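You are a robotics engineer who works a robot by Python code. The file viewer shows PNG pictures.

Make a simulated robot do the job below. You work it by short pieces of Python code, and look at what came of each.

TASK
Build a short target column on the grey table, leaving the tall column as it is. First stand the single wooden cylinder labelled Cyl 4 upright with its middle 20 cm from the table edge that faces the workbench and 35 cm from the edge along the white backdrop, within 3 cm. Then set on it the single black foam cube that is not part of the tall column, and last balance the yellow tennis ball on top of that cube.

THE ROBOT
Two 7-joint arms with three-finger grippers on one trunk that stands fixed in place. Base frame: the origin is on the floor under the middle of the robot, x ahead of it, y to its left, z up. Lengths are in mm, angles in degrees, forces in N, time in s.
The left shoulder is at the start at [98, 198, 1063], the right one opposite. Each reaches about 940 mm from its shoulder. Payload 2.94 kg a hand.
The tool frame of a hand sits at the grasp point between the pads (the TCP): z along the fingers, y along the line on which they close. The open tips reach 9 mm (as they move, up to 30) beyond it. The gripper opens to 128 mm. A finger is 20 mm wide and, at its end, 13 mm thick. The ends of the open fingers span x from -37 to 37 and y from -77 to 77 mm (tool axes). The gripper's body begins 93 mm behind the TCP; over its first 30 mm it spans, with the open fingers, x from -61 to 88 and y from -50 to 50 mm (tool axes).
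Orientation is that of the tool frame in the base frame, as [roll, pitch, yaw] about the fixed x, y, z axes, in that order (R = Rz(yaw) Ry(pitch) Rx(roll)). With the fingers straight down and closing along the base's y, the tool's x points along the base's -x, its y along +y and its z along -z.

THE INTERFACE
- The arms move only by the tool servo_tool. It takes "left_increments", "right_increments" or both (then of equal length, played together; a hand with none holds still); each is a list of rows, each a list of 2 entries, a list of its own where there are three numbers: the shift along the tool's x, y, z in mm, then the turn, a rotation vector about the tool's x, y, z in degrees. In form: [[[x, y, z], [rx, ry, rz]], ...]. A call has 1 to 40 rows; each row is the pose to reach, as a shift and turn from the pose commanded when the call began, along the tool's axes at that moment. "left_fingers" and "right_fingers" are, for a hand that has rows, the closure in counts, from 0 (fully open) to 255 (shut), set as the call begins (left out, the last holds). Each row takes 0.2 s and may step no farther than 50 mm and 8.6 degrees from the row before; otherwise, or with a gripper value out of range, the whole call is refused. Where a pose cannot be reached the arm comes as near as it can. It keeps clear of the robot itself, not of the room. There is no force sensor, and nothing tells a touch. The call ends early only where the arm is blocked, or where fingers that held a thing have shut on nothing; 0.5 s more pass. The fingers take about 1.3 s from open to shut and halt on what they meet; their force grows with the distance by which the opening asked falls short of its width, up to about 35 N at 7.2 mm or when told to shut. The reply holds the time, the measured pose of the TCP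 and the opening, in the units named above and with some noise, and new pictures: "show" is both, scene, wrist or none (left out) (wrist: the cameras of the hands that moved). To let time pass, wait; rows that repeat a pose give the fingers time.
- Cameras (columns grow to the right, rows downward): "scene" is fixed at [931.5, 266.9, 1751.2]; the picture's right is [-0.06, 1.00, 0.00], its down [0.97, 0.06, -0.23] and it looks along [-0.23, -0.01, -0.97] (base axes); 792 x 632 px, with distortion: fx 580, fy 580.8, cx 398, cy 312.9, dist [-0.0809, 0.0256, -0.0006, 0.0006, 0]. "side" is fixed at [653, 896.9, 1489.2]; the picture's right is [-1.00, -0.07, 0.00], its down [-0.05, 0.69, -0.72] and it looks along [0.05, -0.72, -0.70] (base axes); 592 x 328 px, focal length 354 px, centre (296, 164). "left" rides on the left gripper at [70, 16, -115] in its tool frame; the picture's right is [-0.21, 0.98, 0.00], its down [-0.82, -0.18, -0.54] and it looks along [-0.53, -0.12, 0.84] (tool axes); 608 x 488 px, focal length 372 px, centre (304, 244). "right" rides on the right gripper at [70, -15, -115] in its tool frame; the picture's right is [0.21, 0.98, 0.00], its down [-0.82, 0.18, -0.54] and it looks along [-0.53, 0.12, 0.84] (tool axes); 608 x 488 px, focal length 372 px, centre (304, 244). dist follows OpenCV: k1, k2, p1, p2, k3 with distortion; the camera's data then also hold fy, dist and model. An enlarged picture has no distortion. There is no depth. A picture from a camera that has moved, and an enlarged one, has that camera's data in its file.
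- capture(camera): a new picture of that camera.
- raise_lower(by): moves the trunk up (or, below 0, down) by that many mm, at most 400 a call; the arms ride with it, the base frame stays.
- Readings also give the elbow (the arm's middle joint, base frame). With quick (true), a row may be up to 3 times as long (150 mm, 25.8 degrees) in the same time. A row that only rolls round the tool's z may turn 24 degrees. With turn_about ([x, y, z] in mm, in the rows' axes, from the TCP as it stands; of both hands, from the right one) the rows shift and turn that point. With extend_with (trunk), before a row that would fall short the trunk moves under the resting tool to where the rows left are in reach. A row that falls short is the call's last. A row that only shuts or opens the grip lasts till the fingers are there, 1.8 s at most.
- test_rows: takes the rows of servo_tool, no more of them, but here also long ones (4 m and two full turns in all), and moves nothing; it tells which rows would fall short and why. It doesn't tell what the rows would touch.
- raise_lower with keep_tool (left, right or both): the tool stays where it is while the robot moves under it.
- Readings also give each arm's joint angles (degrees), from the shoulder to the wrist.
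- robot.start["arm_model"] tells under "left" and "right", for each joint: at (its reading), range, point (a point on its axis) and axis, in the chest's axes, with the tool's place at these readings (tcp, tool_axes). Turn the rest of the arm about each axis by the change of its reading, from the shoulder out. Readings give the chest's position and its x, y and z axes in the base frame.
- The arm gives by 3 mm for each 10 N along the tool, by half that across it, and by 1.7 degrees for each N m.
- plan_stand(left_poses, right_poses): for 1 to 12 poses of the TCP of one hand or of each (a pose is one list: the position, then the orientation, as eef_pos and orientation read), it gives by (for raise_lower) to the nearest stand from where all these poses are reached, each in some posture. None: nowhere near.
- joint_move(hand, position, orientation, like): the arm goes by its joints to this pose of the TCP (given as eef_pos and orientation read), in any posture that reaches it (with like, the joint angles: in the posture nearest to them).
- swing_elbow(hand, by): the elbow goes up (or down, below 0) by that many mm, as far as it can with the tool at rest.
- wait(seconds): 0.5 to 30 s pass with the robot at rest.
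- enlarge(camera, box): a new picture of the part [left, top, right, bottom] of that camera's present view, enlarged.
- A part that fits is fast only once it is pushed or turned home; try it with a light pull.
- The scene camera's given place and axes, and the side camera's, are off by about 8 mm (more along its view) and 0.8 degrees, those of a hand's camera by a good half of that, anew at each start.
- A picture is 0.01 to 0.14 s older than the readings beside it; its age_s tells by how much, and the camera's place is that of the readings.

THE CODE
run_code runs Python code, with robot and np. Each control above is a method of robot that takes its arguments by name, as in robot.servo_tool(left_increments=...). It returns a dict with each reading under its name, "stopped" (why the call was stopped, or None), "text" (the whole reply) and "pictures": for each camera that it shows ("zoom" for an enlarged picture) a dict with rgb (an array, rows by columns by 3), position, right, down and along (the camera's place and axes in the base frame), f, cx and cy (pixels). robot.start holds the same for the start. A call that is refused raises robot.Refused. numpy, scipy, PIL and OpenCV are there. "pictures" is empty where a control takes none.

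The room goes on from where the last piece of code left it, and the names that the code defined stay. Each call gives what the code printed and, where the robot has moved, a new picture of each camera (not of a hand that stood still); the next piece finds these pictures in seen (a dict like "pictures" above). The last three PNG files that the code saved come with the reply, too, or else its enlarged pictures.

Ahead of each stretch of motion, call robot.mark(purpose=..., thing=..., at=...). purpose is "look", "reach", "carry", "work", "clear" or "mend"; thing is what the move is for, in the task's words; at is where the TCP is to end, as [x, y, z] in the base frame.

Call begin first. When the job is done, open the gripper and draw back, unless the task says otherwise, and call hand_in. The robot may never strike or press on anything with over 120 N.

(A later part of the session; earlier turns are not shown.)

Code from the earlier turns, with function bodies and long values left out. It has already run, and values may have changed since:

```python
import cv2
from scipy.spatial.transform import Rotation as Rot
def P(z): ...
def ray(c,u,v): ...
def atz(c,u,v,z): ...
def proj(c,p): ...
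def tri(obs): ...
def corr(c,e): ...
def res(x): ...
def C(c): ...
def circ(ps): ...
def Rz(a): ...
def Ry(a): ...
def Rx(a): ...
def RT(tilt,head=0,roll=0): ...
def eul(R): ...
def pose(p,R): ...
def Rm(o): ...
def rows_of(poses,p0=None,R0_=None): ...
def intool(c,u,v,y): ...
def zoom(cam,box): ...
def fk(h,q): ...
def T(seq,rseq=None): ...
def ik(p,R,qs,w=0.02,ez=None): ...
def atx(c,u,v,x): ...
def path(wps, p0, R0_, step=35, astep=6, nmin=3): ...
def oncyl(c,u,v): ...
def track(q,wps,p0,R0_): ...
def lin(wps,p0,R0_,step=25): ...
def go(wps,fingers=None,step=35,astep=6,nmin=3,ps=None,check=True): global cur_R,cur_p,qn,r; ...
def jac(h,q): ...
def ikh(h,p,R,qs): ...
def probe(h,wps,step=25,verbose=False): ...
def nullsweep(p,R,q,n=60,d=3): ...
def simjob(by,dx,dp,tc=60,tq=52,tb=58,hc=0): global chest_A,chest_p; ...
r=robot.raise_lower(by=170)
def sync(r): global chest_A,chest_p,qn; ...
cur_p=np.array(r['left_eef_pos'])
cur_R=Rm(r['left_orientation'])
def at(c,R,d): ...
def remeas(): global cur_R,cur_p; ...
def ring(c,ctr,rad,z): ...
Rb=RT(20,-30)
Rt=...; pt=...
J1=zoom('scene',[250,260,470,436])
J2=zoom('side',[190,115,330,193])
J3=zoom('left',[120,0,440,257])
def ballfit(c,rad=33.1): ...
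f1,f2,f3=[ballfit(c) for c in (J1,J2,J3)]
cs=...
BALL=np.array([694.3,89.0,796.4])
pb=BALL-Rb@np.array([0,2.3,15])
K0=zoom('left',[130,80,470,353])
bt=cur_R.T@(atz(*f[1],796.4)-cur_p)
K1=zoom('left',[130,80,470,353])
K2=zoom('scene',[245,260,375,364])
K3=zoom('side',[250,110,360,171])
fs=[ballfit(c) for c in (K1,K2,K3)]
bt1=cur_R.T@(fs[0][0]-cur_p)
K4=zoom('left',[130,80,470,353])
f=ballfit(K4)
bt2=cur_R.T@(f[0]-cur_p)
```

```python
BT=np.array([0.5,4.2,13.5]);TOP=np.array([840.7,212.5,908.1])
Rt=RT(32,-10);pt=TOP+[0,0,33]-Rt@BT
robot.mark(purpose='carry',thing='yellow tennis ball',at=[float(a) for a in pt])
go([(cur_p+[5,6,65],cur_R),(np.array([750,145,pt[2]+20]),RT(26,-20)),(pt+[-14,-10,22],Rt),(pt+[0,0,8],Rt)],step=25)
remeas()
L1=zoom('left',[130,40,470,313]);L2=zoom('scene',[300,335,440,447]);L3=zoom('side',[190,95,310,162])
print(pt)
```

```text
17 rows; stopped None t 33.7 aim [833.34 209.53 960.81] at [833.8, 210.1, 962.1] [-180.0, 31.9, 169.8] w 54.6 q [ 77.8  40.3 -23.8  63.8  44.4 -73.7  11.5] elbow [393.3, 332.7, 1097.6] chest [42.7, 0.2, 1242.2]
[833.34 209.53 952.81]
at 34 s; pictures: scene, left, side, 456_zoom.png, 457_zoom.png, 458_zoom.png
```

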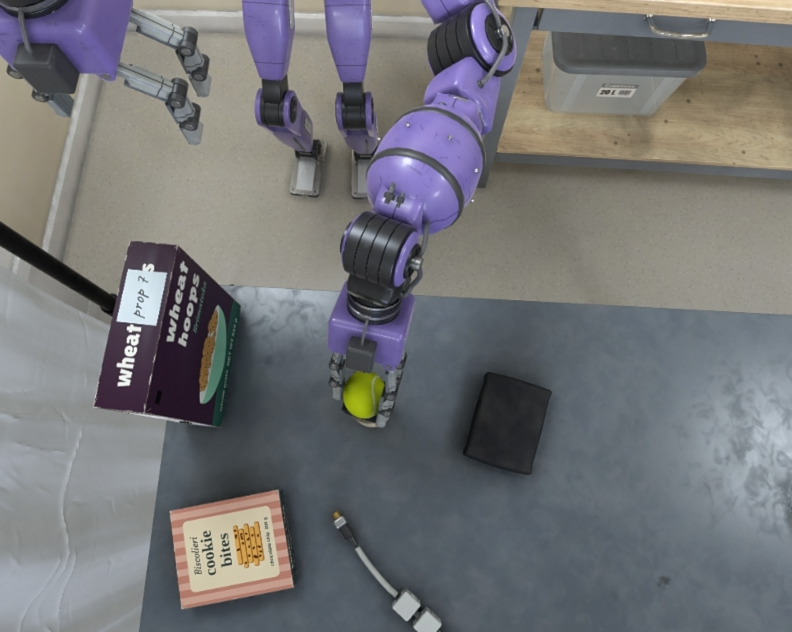

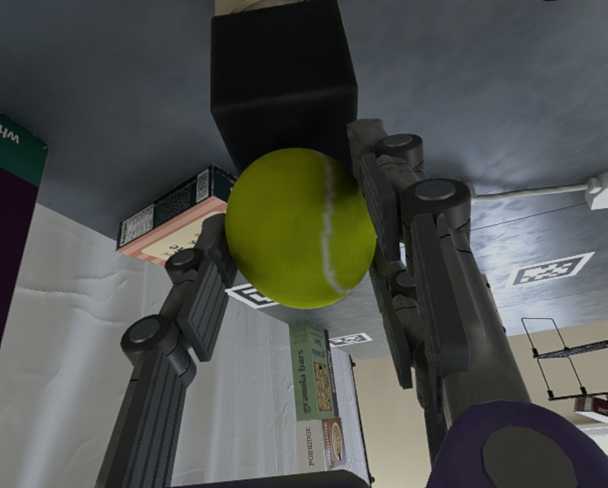

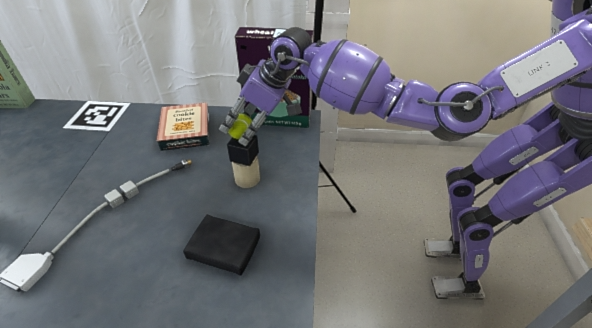

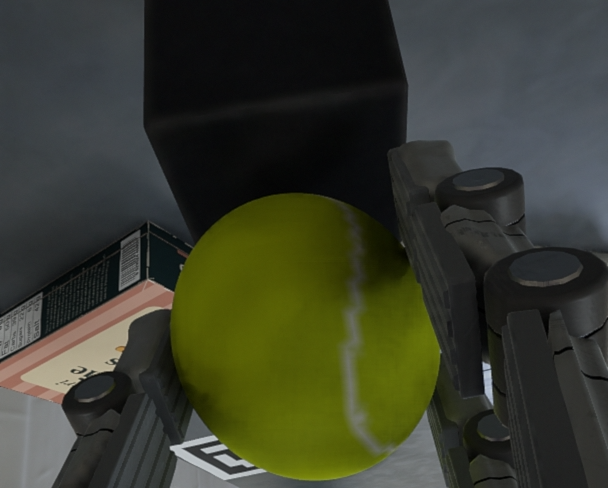

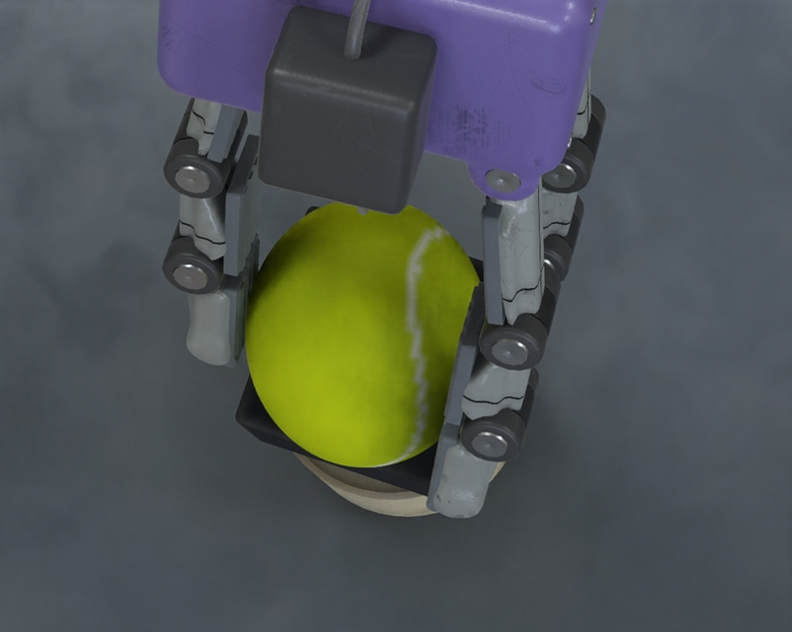

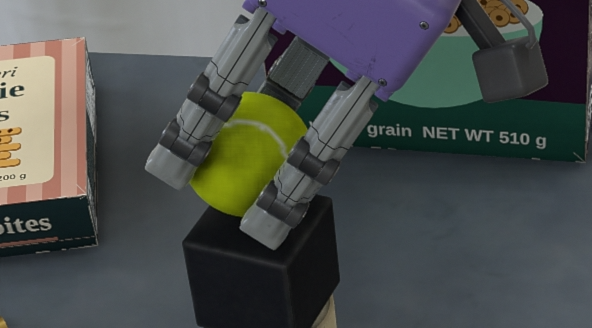

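```python
print('tip side',[intool(L3,u,v,40) for u,v in [(240,228),(275,250),(146,168),(181,190)]])
def centre(c):
    im=c['rgb'].astype(float);m=((im[...,1]-im[...,2]>0.5*im[...,1])&(im[...,1]>im[...,0]*0.97)&(im[...,1]>20)).astype(np.uint8)
    m=cv2.morphologyEx(m,cv2.MORPH_OPEN,np.ones((3,3),np.uint8));ys,xs=np.nonzero(m);return xs.min(),xs.max(),ys.min(),ys.max(),xs[ys==ys.min()].mean(),xs[ys==ys.max()].mean()
for c in (K1,K4,L1,L2,L3): print(centre(c))
bc=tri([(C(L1),305.5,336),(C(L2),367,332),(C(L3),250,154)]);print(bc,cur_R.T@(bc[0]-cur_p))
print('hand only',cur_p+cur_R@bt1)
print('cube near corners',tri([(C(L1),145,127),(C(L3),332,199),(C(J1),378,401)]),tri([(C(L1),407,83),(C(L3),285,270),(C(J1),512,444)]))
for pnt in ([805.3,191.7,906.3],[820.2,247.7,906.3]): print(proj(C(L1),pnt),proj(C(L3),pnt))
M1=zoom('side',[215,115,275,148+8]);M2=zoom('left',[310,60,420,170])
for tl,ro in ((32,0),(30,8),(28,10),(28,12)):
    R=Rz(-10)@Rx(ro)@RT(tl,0)
    print(tl,ro,[round((R@(np.array(k)-BT))[2]+33,1) for k in ([37.5,27.3,30],[10,-40,28])],T([(TOP+[0,0,33]-R@BT,R),(TOP+[0,0,33]-R@BT-R[:,2]*120,R)]))
```

```text
tip side [array([16.28, 40.  , 24.67]), array([36.47, 40.  , 24.69]), array([-37.19,  40.  ,  24.06]), array([-17.54,  40.  ,  24.08])]
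(np.int64(164), np.int64(480), np.int64(110), np.int64(413), np.float64(293.0), np.float64(304.0))
(np.int64(168), np.int64(470), np.int64(115), np.int64(409), np.float64(299.5), np.float64(315.5))
(np.int64(169), np.int64(469), np.int64(193), np.int64(480), np.float64(296.0), np.float64(315.0))
(np.int64(244), np.int64(479), np.int64(202), np.int64(468), np.float64(335.0), np.float64(361.0))
(np.int64(190), np.int64(307), np.int64(92), np.int64(216), np.float64(248.0), np.float64(238.0))
(array([840.9, 211.2, 949.1]), [0.7, 0.6, 0.5]) [ 1.1   2.34 14.63]
hand only [841.75 213.43 949.  ]
cube near corners (array([805.6, 191.7, 906.8]), [1.0, 1.0, 0.1]) (array([820.7, 247.6, 905.9]), [1.3, 1.1, 0.6])
[145.63 119.61] [331.71 198.2 ]
[408.83  76.26] [285.74 267.26]
32 0 [np.float64(-0.6), np.float64(15.7)] every row is in reach
30 8 [np.float64(3.7), np.float64(9.7)] every row is in reach
28 10 [np.float64(5.6), np.float64(8.3)] every row is in reach
28 12 [np.float64(6.6), np.float64(6.9)] every row is in reach
at 34 s; pictures: scene, side, 460_zoom.png, 461_zoom.png
```

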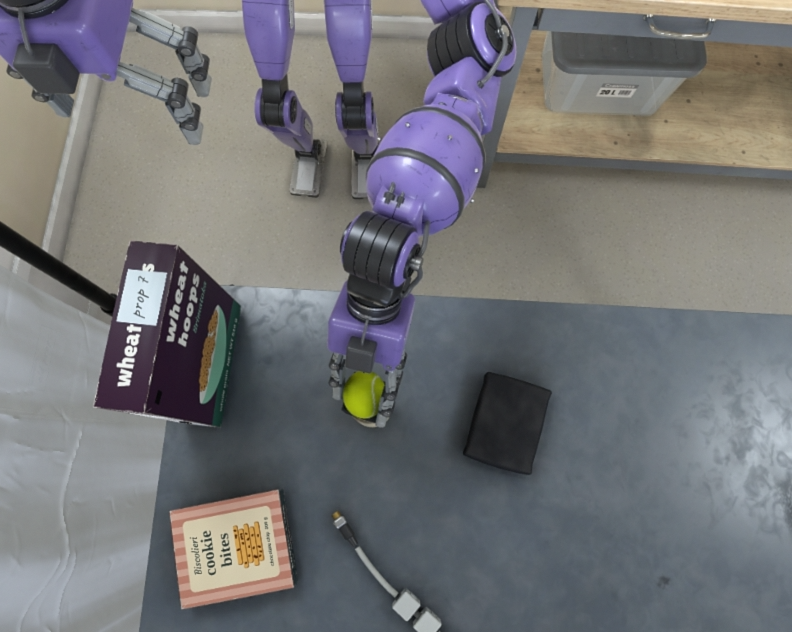

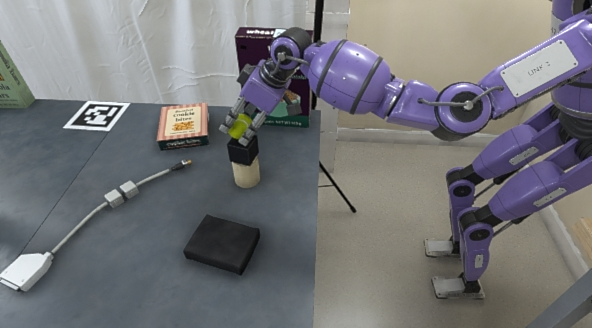

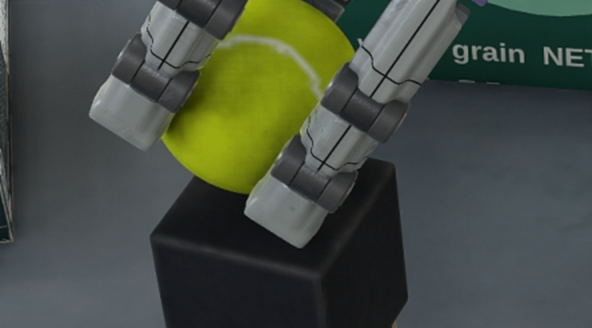

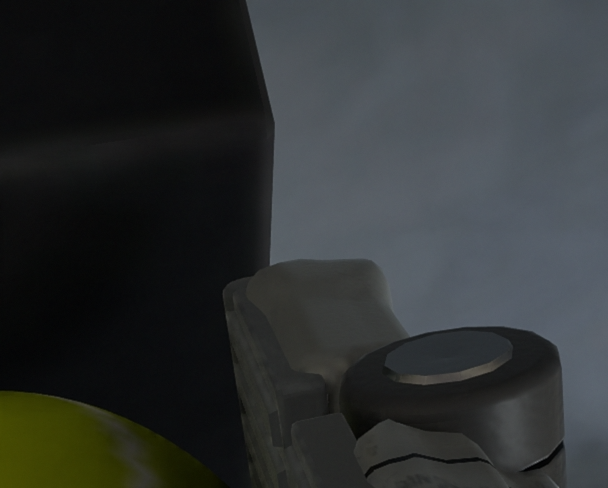

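```python
BT=np.array([0.9,3.8,14.7]);b0=cur_p+cur_R@BT;b1=np.array([840.7,212.7,940.3]);print(b0)
R1=Rz(-10.2)@Rx(5)@RT(31,0);v=Rot.from_matrix(cur_R.T@R1).as_rotvec()
ps=[]
for a,b in ((.35,.2),(.75,.45),(1,.68),(1,.85),(1,.95),(1,1)):
    R=cur_R@Rot.from_rotvec(v*a).as_matrix();ps.append((b0+(b1-b0)*[a,a,b]-R@BT,R))
go(None,ps=ps);remeas();print(cur_p+cur_R@BT)
N1=zoom('left',[130,40,470,313]);N2=zoom('scene',[300,335,440,447]);N3=zoom('side',[190,95,310,162])
for c in (N1,N2,N3): print(centre(c))
```

```text
[841.37 212.6  949.14]
6 rows; stopped None t 34.9 aim [833.14 209.06 952.98] at [832.1, 210.2, 952.7] [174.1, 31.1, 166.9] w 54.6 q [ 78.2  39.6 -26.8  64.2  40.  -74.5  13. ] elbow [396.6, 327.7, 1096.7] chest [42.5, 0.3, 1242.2]
[839.71 213.86 940.05]
(np.int64(169), np.int64(468), np.int64(192), np.int64(479), np.float64(296.0), np.float64(311.0))
(np.int64(250), np.int64(453), np.int64(200), np.int64(467), np.float64(372.0), np.float64(362.0))
(np.int64(192), np.int64(307), np.int64(106), np.int64(231), np.float64(249.0), np.float64(240.0))
at 35 s; pictures: scene, left, side, 469_zoom.png, 470_zoom.png, 471_zoom.png
```

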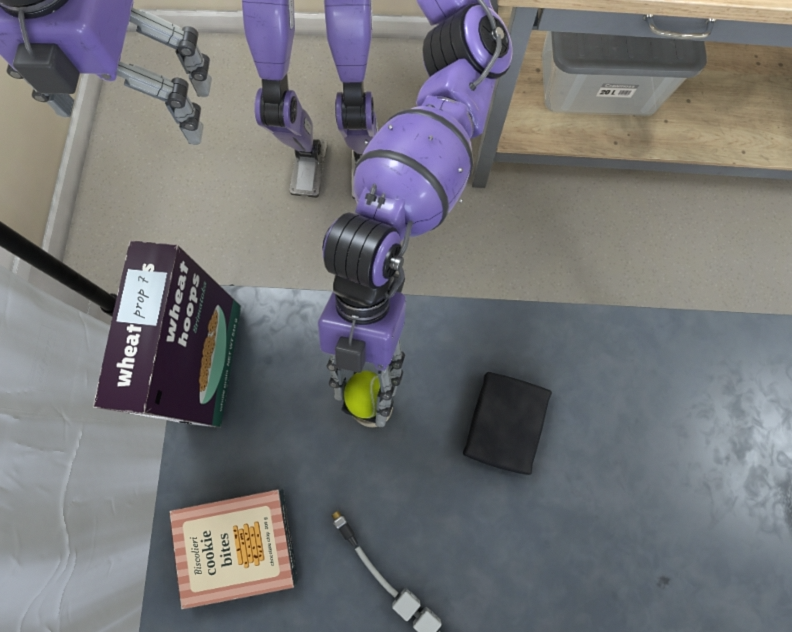

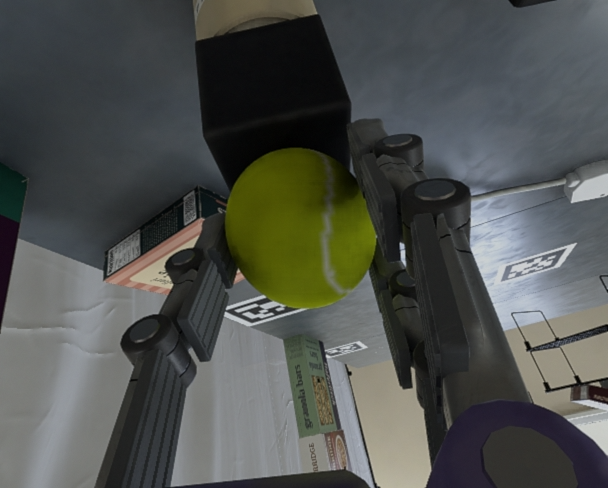

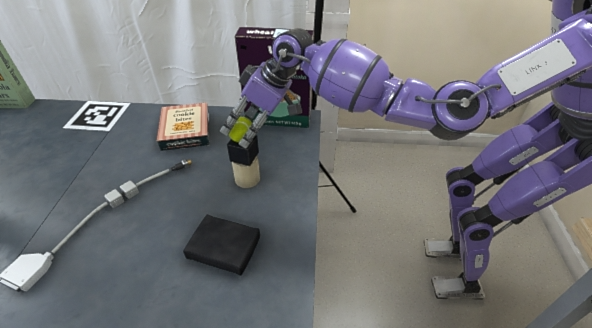

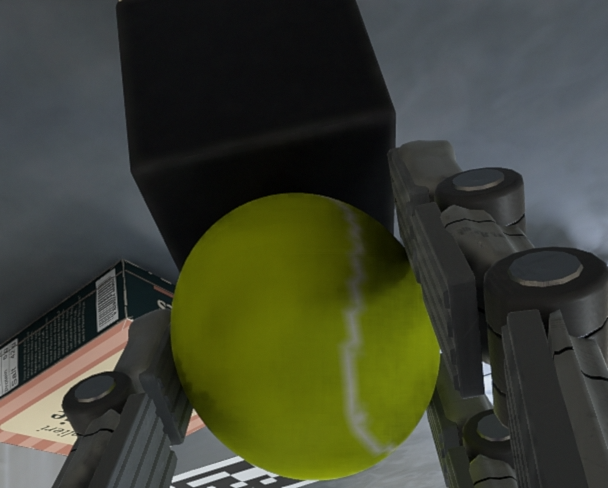

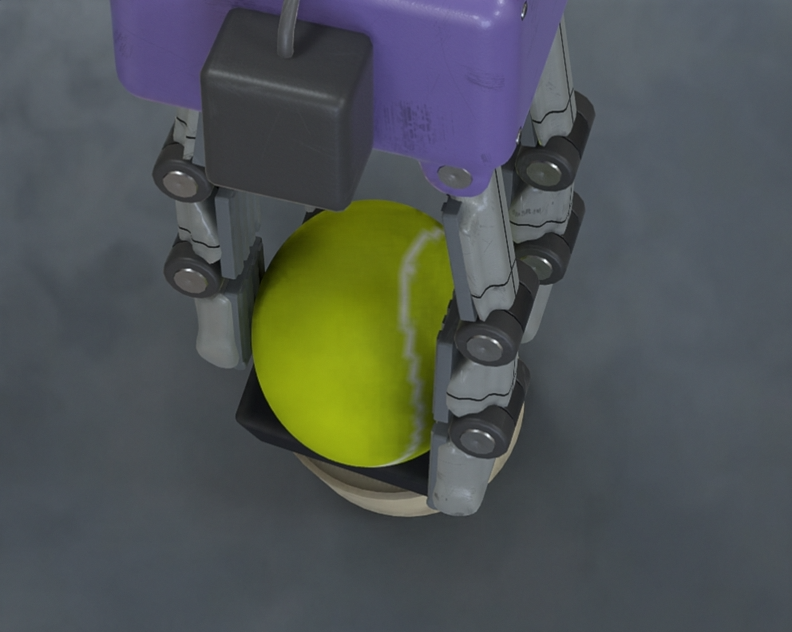

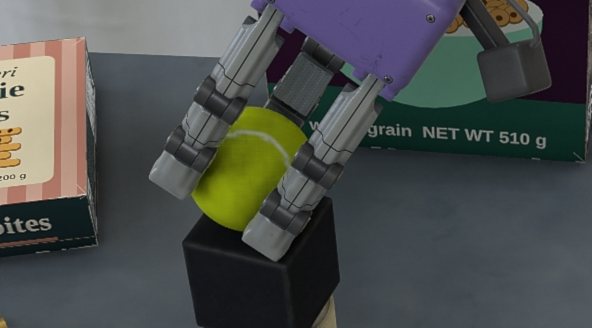

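```python
bc=tri([(C(N1),305.5,335.5),(C(N2),375,333.5),(C(N3),252,168.5)]);print(bc)
assert abs(bc[0][2]-940.6)<1.5
robot.mark(purpose='clear',thing='yellow tennis ball',at=[float(a) for a in cur_p])
def look():
    cs=[zoom('left',[130,40,470,313]),zoom('scene',[300,335,440,447]),zoom('side',[190,95,310,162])]
    fs=[ballfit(c) for c in cs];print(fs[0][0],tri([f[1] for f in fs]),[np.round(f[1][1:],1) for f in fs])
go(None,fingers=137,ps=[(cur_p,cur_R)],check=False);look()
go(None,fingers=127,ps=[(cur_p,cur_R)],check=False);look()
```

```text
(array([840.3, 211.9, 939.9]), [1.0, 1.1, 0.2])
1 rows; stopped None t 35.5 aim [832.1 210.2 952.7] at [832.2, 210.0, 952.9] [174.1, 31.1, 166.9] w 59.1 q [ 78.3  39.6 -26.8  64.2  40.  -74.5  13. ] elbow [396.6, 327.7, 1096.7] chest [42.4, 0.2, 1242.2]
[848.23 208.63 936.36] (array([844.4, 210.7, 938.8]), [1.0, 1.0, 0.5]) [array([306.6, 338.7]), array([368.8, 348.5]), array([243.6, 168.6])]
1 rows; stopped None t 36.6 aim [832.1 210.2 952.7] at [833.3, 209.7, 951.8] [174.1, 31.1, 166.9] w 64.4 q [ 78.1  39.6 -26.8  64.2  40.  -74.4  13. ] elbow [395.1, 324.3, 1094.8] chest [42.4, 0.2, 1242.2]
[845.73 209.64 940.37] (array([844.3, 211. , 940.5]), [1.2, 0.5, 0.8]) [array([309. , 348.3]), array([367.3, 347.4]), array([244.2, 168. ])]
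at 37 s; pictures: scene, left, side, 478_zoom.png, 479_zoom.png, 480_zoom.png
```

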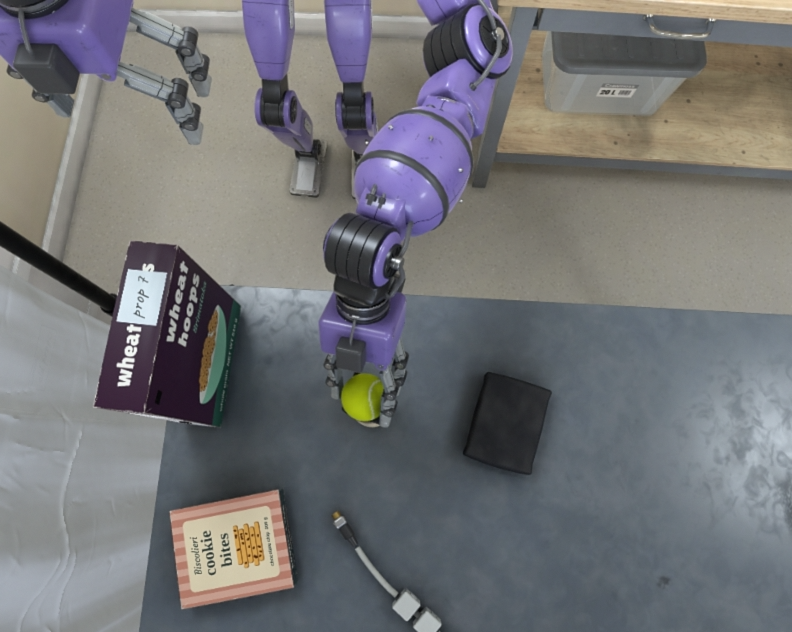

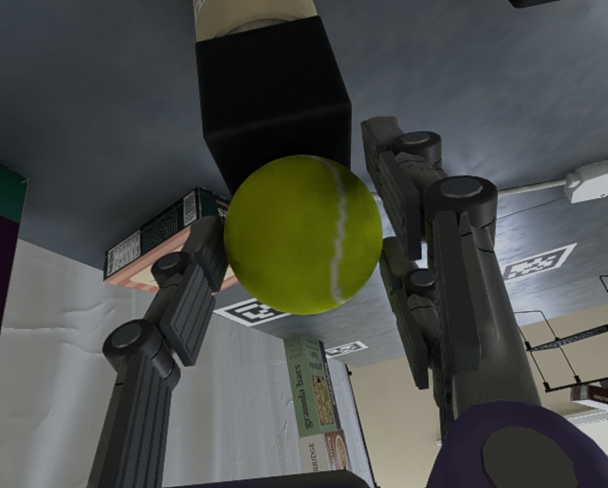

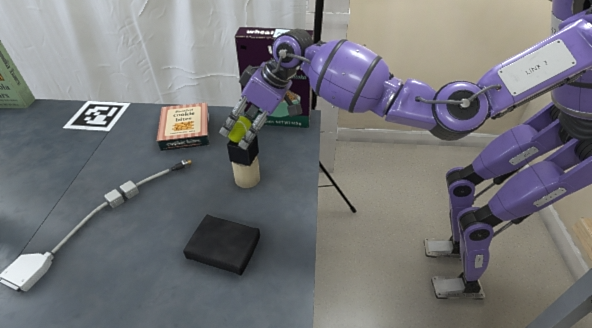

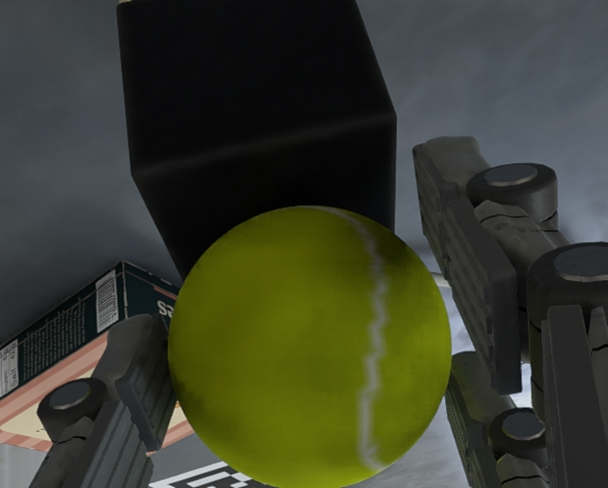

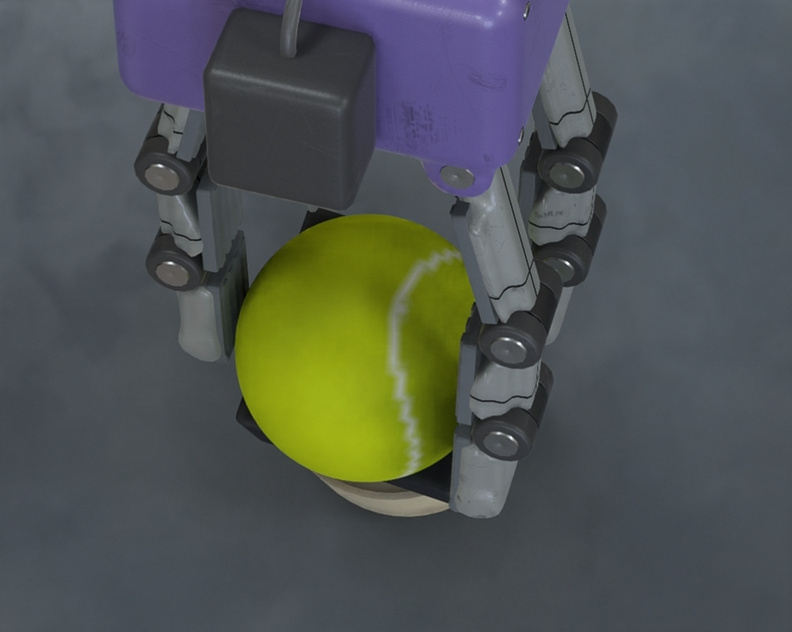

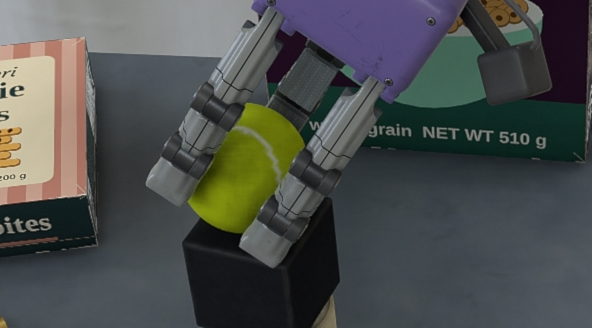

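```python
look()
go(None,fingers=30,ps=[(cur_p,cur_R)],check=False);look()
```

```text
[845.77 209.65 940.35] (array([844.3, 211. , 940.5]), [1.1, 0.5, 0.8]) [array([309.1, 348.3]), array([367.3, 347.3]), array([244.2, 168. ])]
1 rows; stopped None t 37.7 aim [832.1 210.2 952.7] at [833.3, 209.6, 951.9] [174.1, 31.1, 166.9] w 112.7 q [ 78.1  39.6 -26.8  64.3  39.9 -74.4  13. ] elbow [395.1, 324.3, 1094.8] chest [42.5, 0.3, 1242.2]
[845.42 209.79 940.74] (array([844.3, 211. , 940.7]), [1.1, 0.5, 0.8]) [array([310. , 348.3]), array([367.5, 347.2]), array([244.2, 167.6])]
at 38 s; pictures: scene, left, side, 486_zoom.png, 487_zoom.png, 488_zoom.png
```

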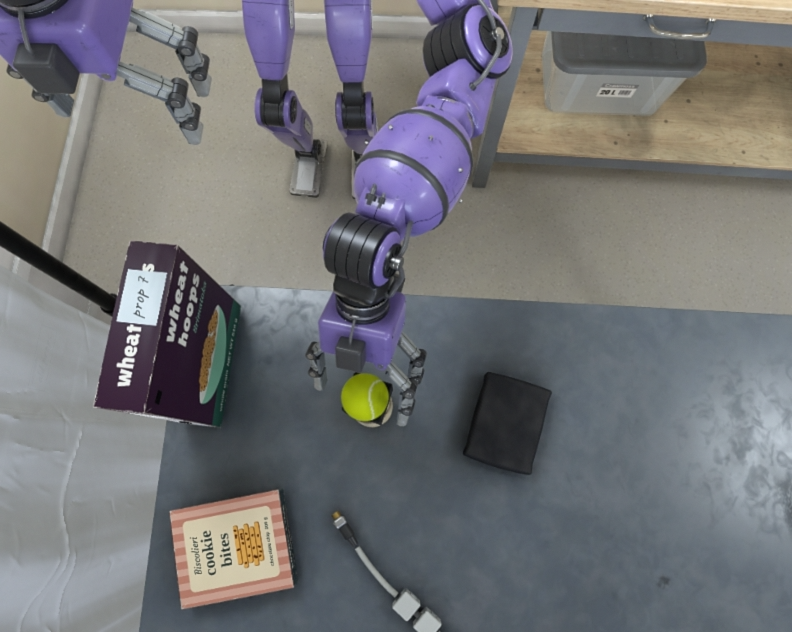

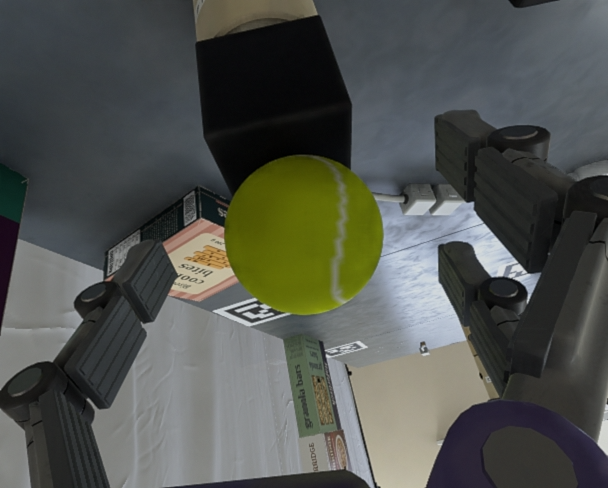

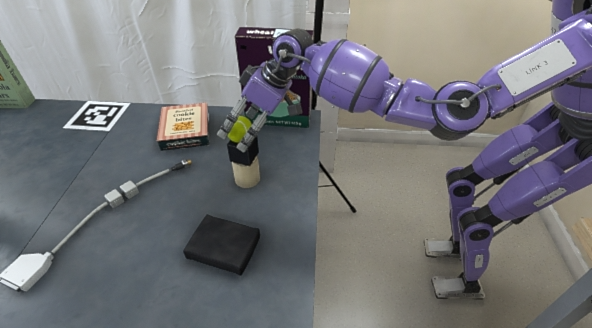

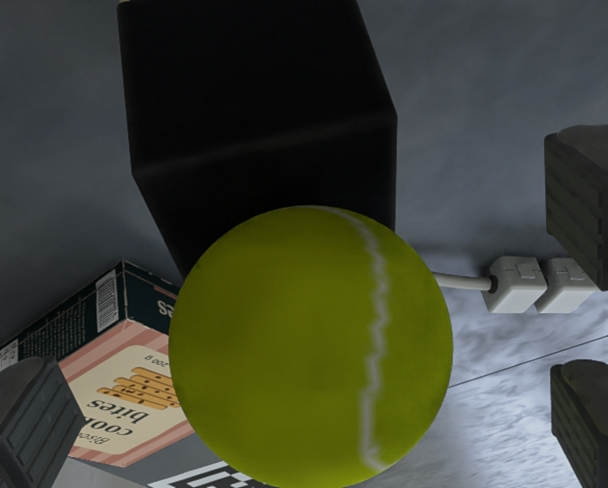

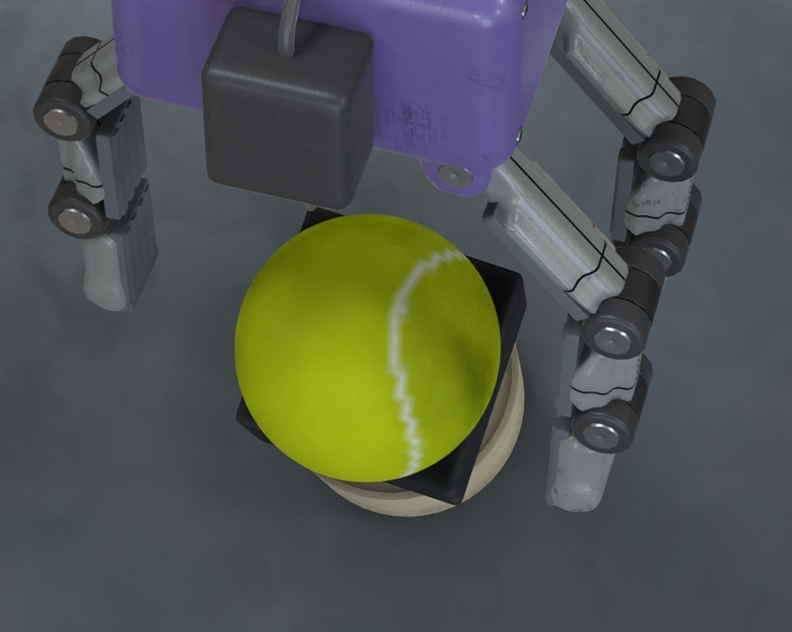

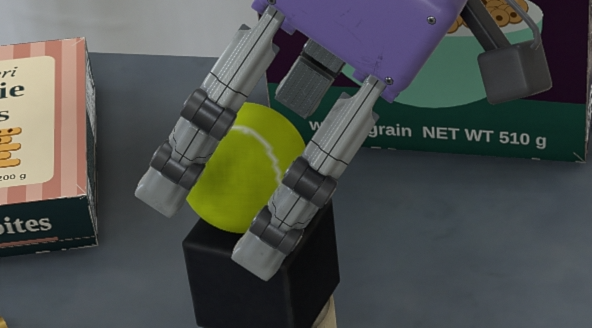

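```python
remeas()
pe=np.array([660.,280,1020])
robot.mark(purpose='clear',thing='yellow tennis ball',at=[float(a) for a in pe])
go([(cur_p-cur_R[:,2]*45+[-15,0,0],cur_R),(cur_p-cur_R[:,2]*72+[-45,8,0],cur_R),(pe,RT(45,-5))],fingers=0,step=28)
remeas()
O1=zoom('scene',[300,335,440,447]);O2=zoom('side',[170,105,330,195]);O3=zoom('left',[130,60,608,488])
fs=[ballfit(c) for c in (O1,O2)];print(tri([f[1] for f in fs]),fs[0][1][1:])
```

```text
11 rows; stopped None t 40.4 aim [ 660.  280. 1020.] at [661.5, 281.4, 1021.8] [-179.8, 44.8, 175.0] w 128.0 q [ 45.8  58.6  -6.6 115.1  42.7 -77.5  32.2] elbow [242.0, 474.1, 1059.6] chest [45.3, -0.1, 1241.7]
(array([844.3, 211.6, 940.7]), [0.2, 0.2]) (np.float64(367.57060300191336), np.float64(347.05735209693455))
at 40 s; pictures: scene, left, side, 492_zoom.png, 493_zoom.png, 494_zoom.png
```

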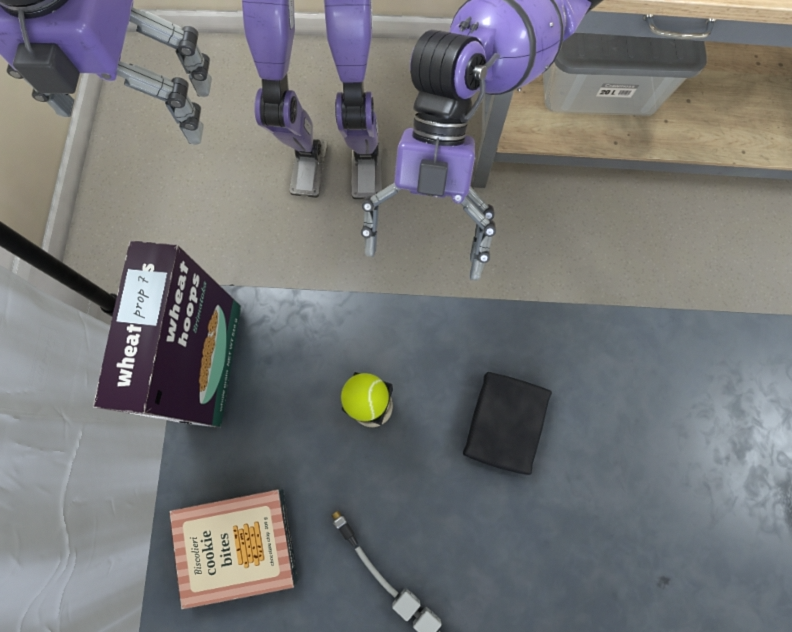

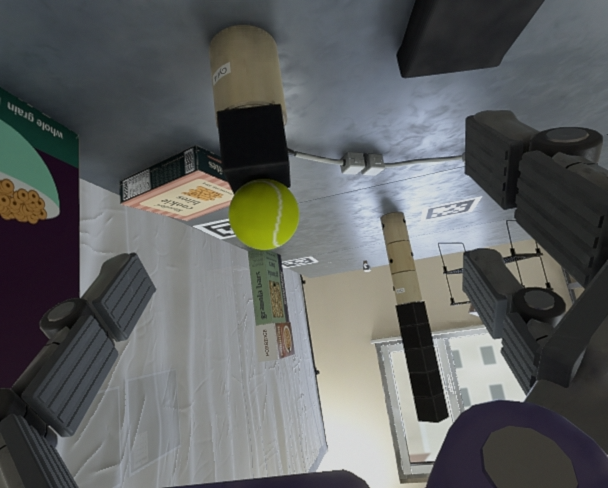

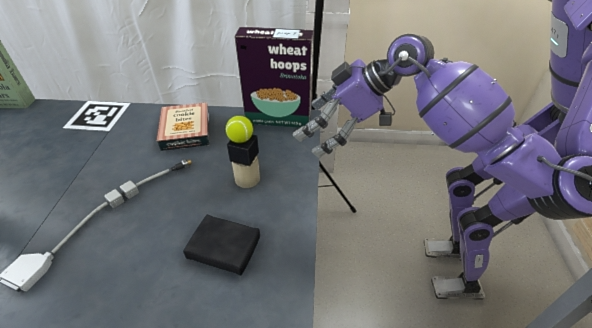

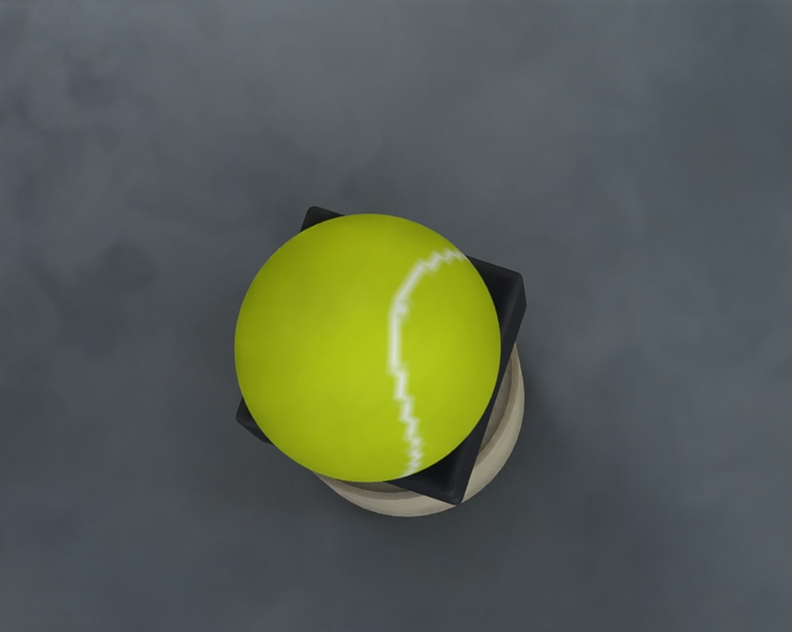

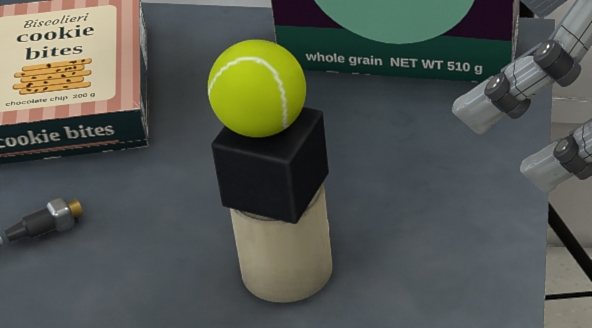

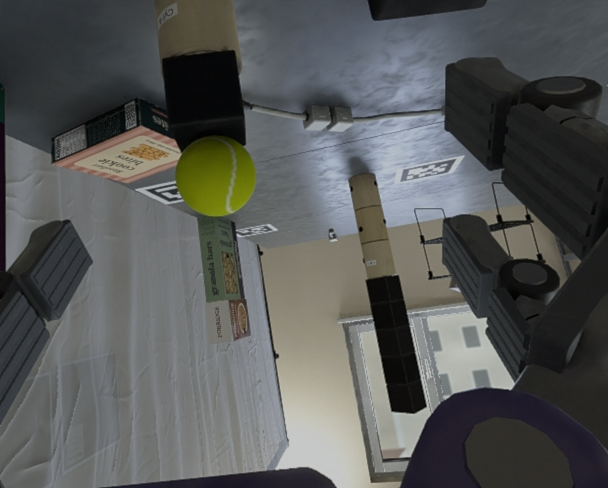

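Request:
hand_in()

```text
Handed in.
```

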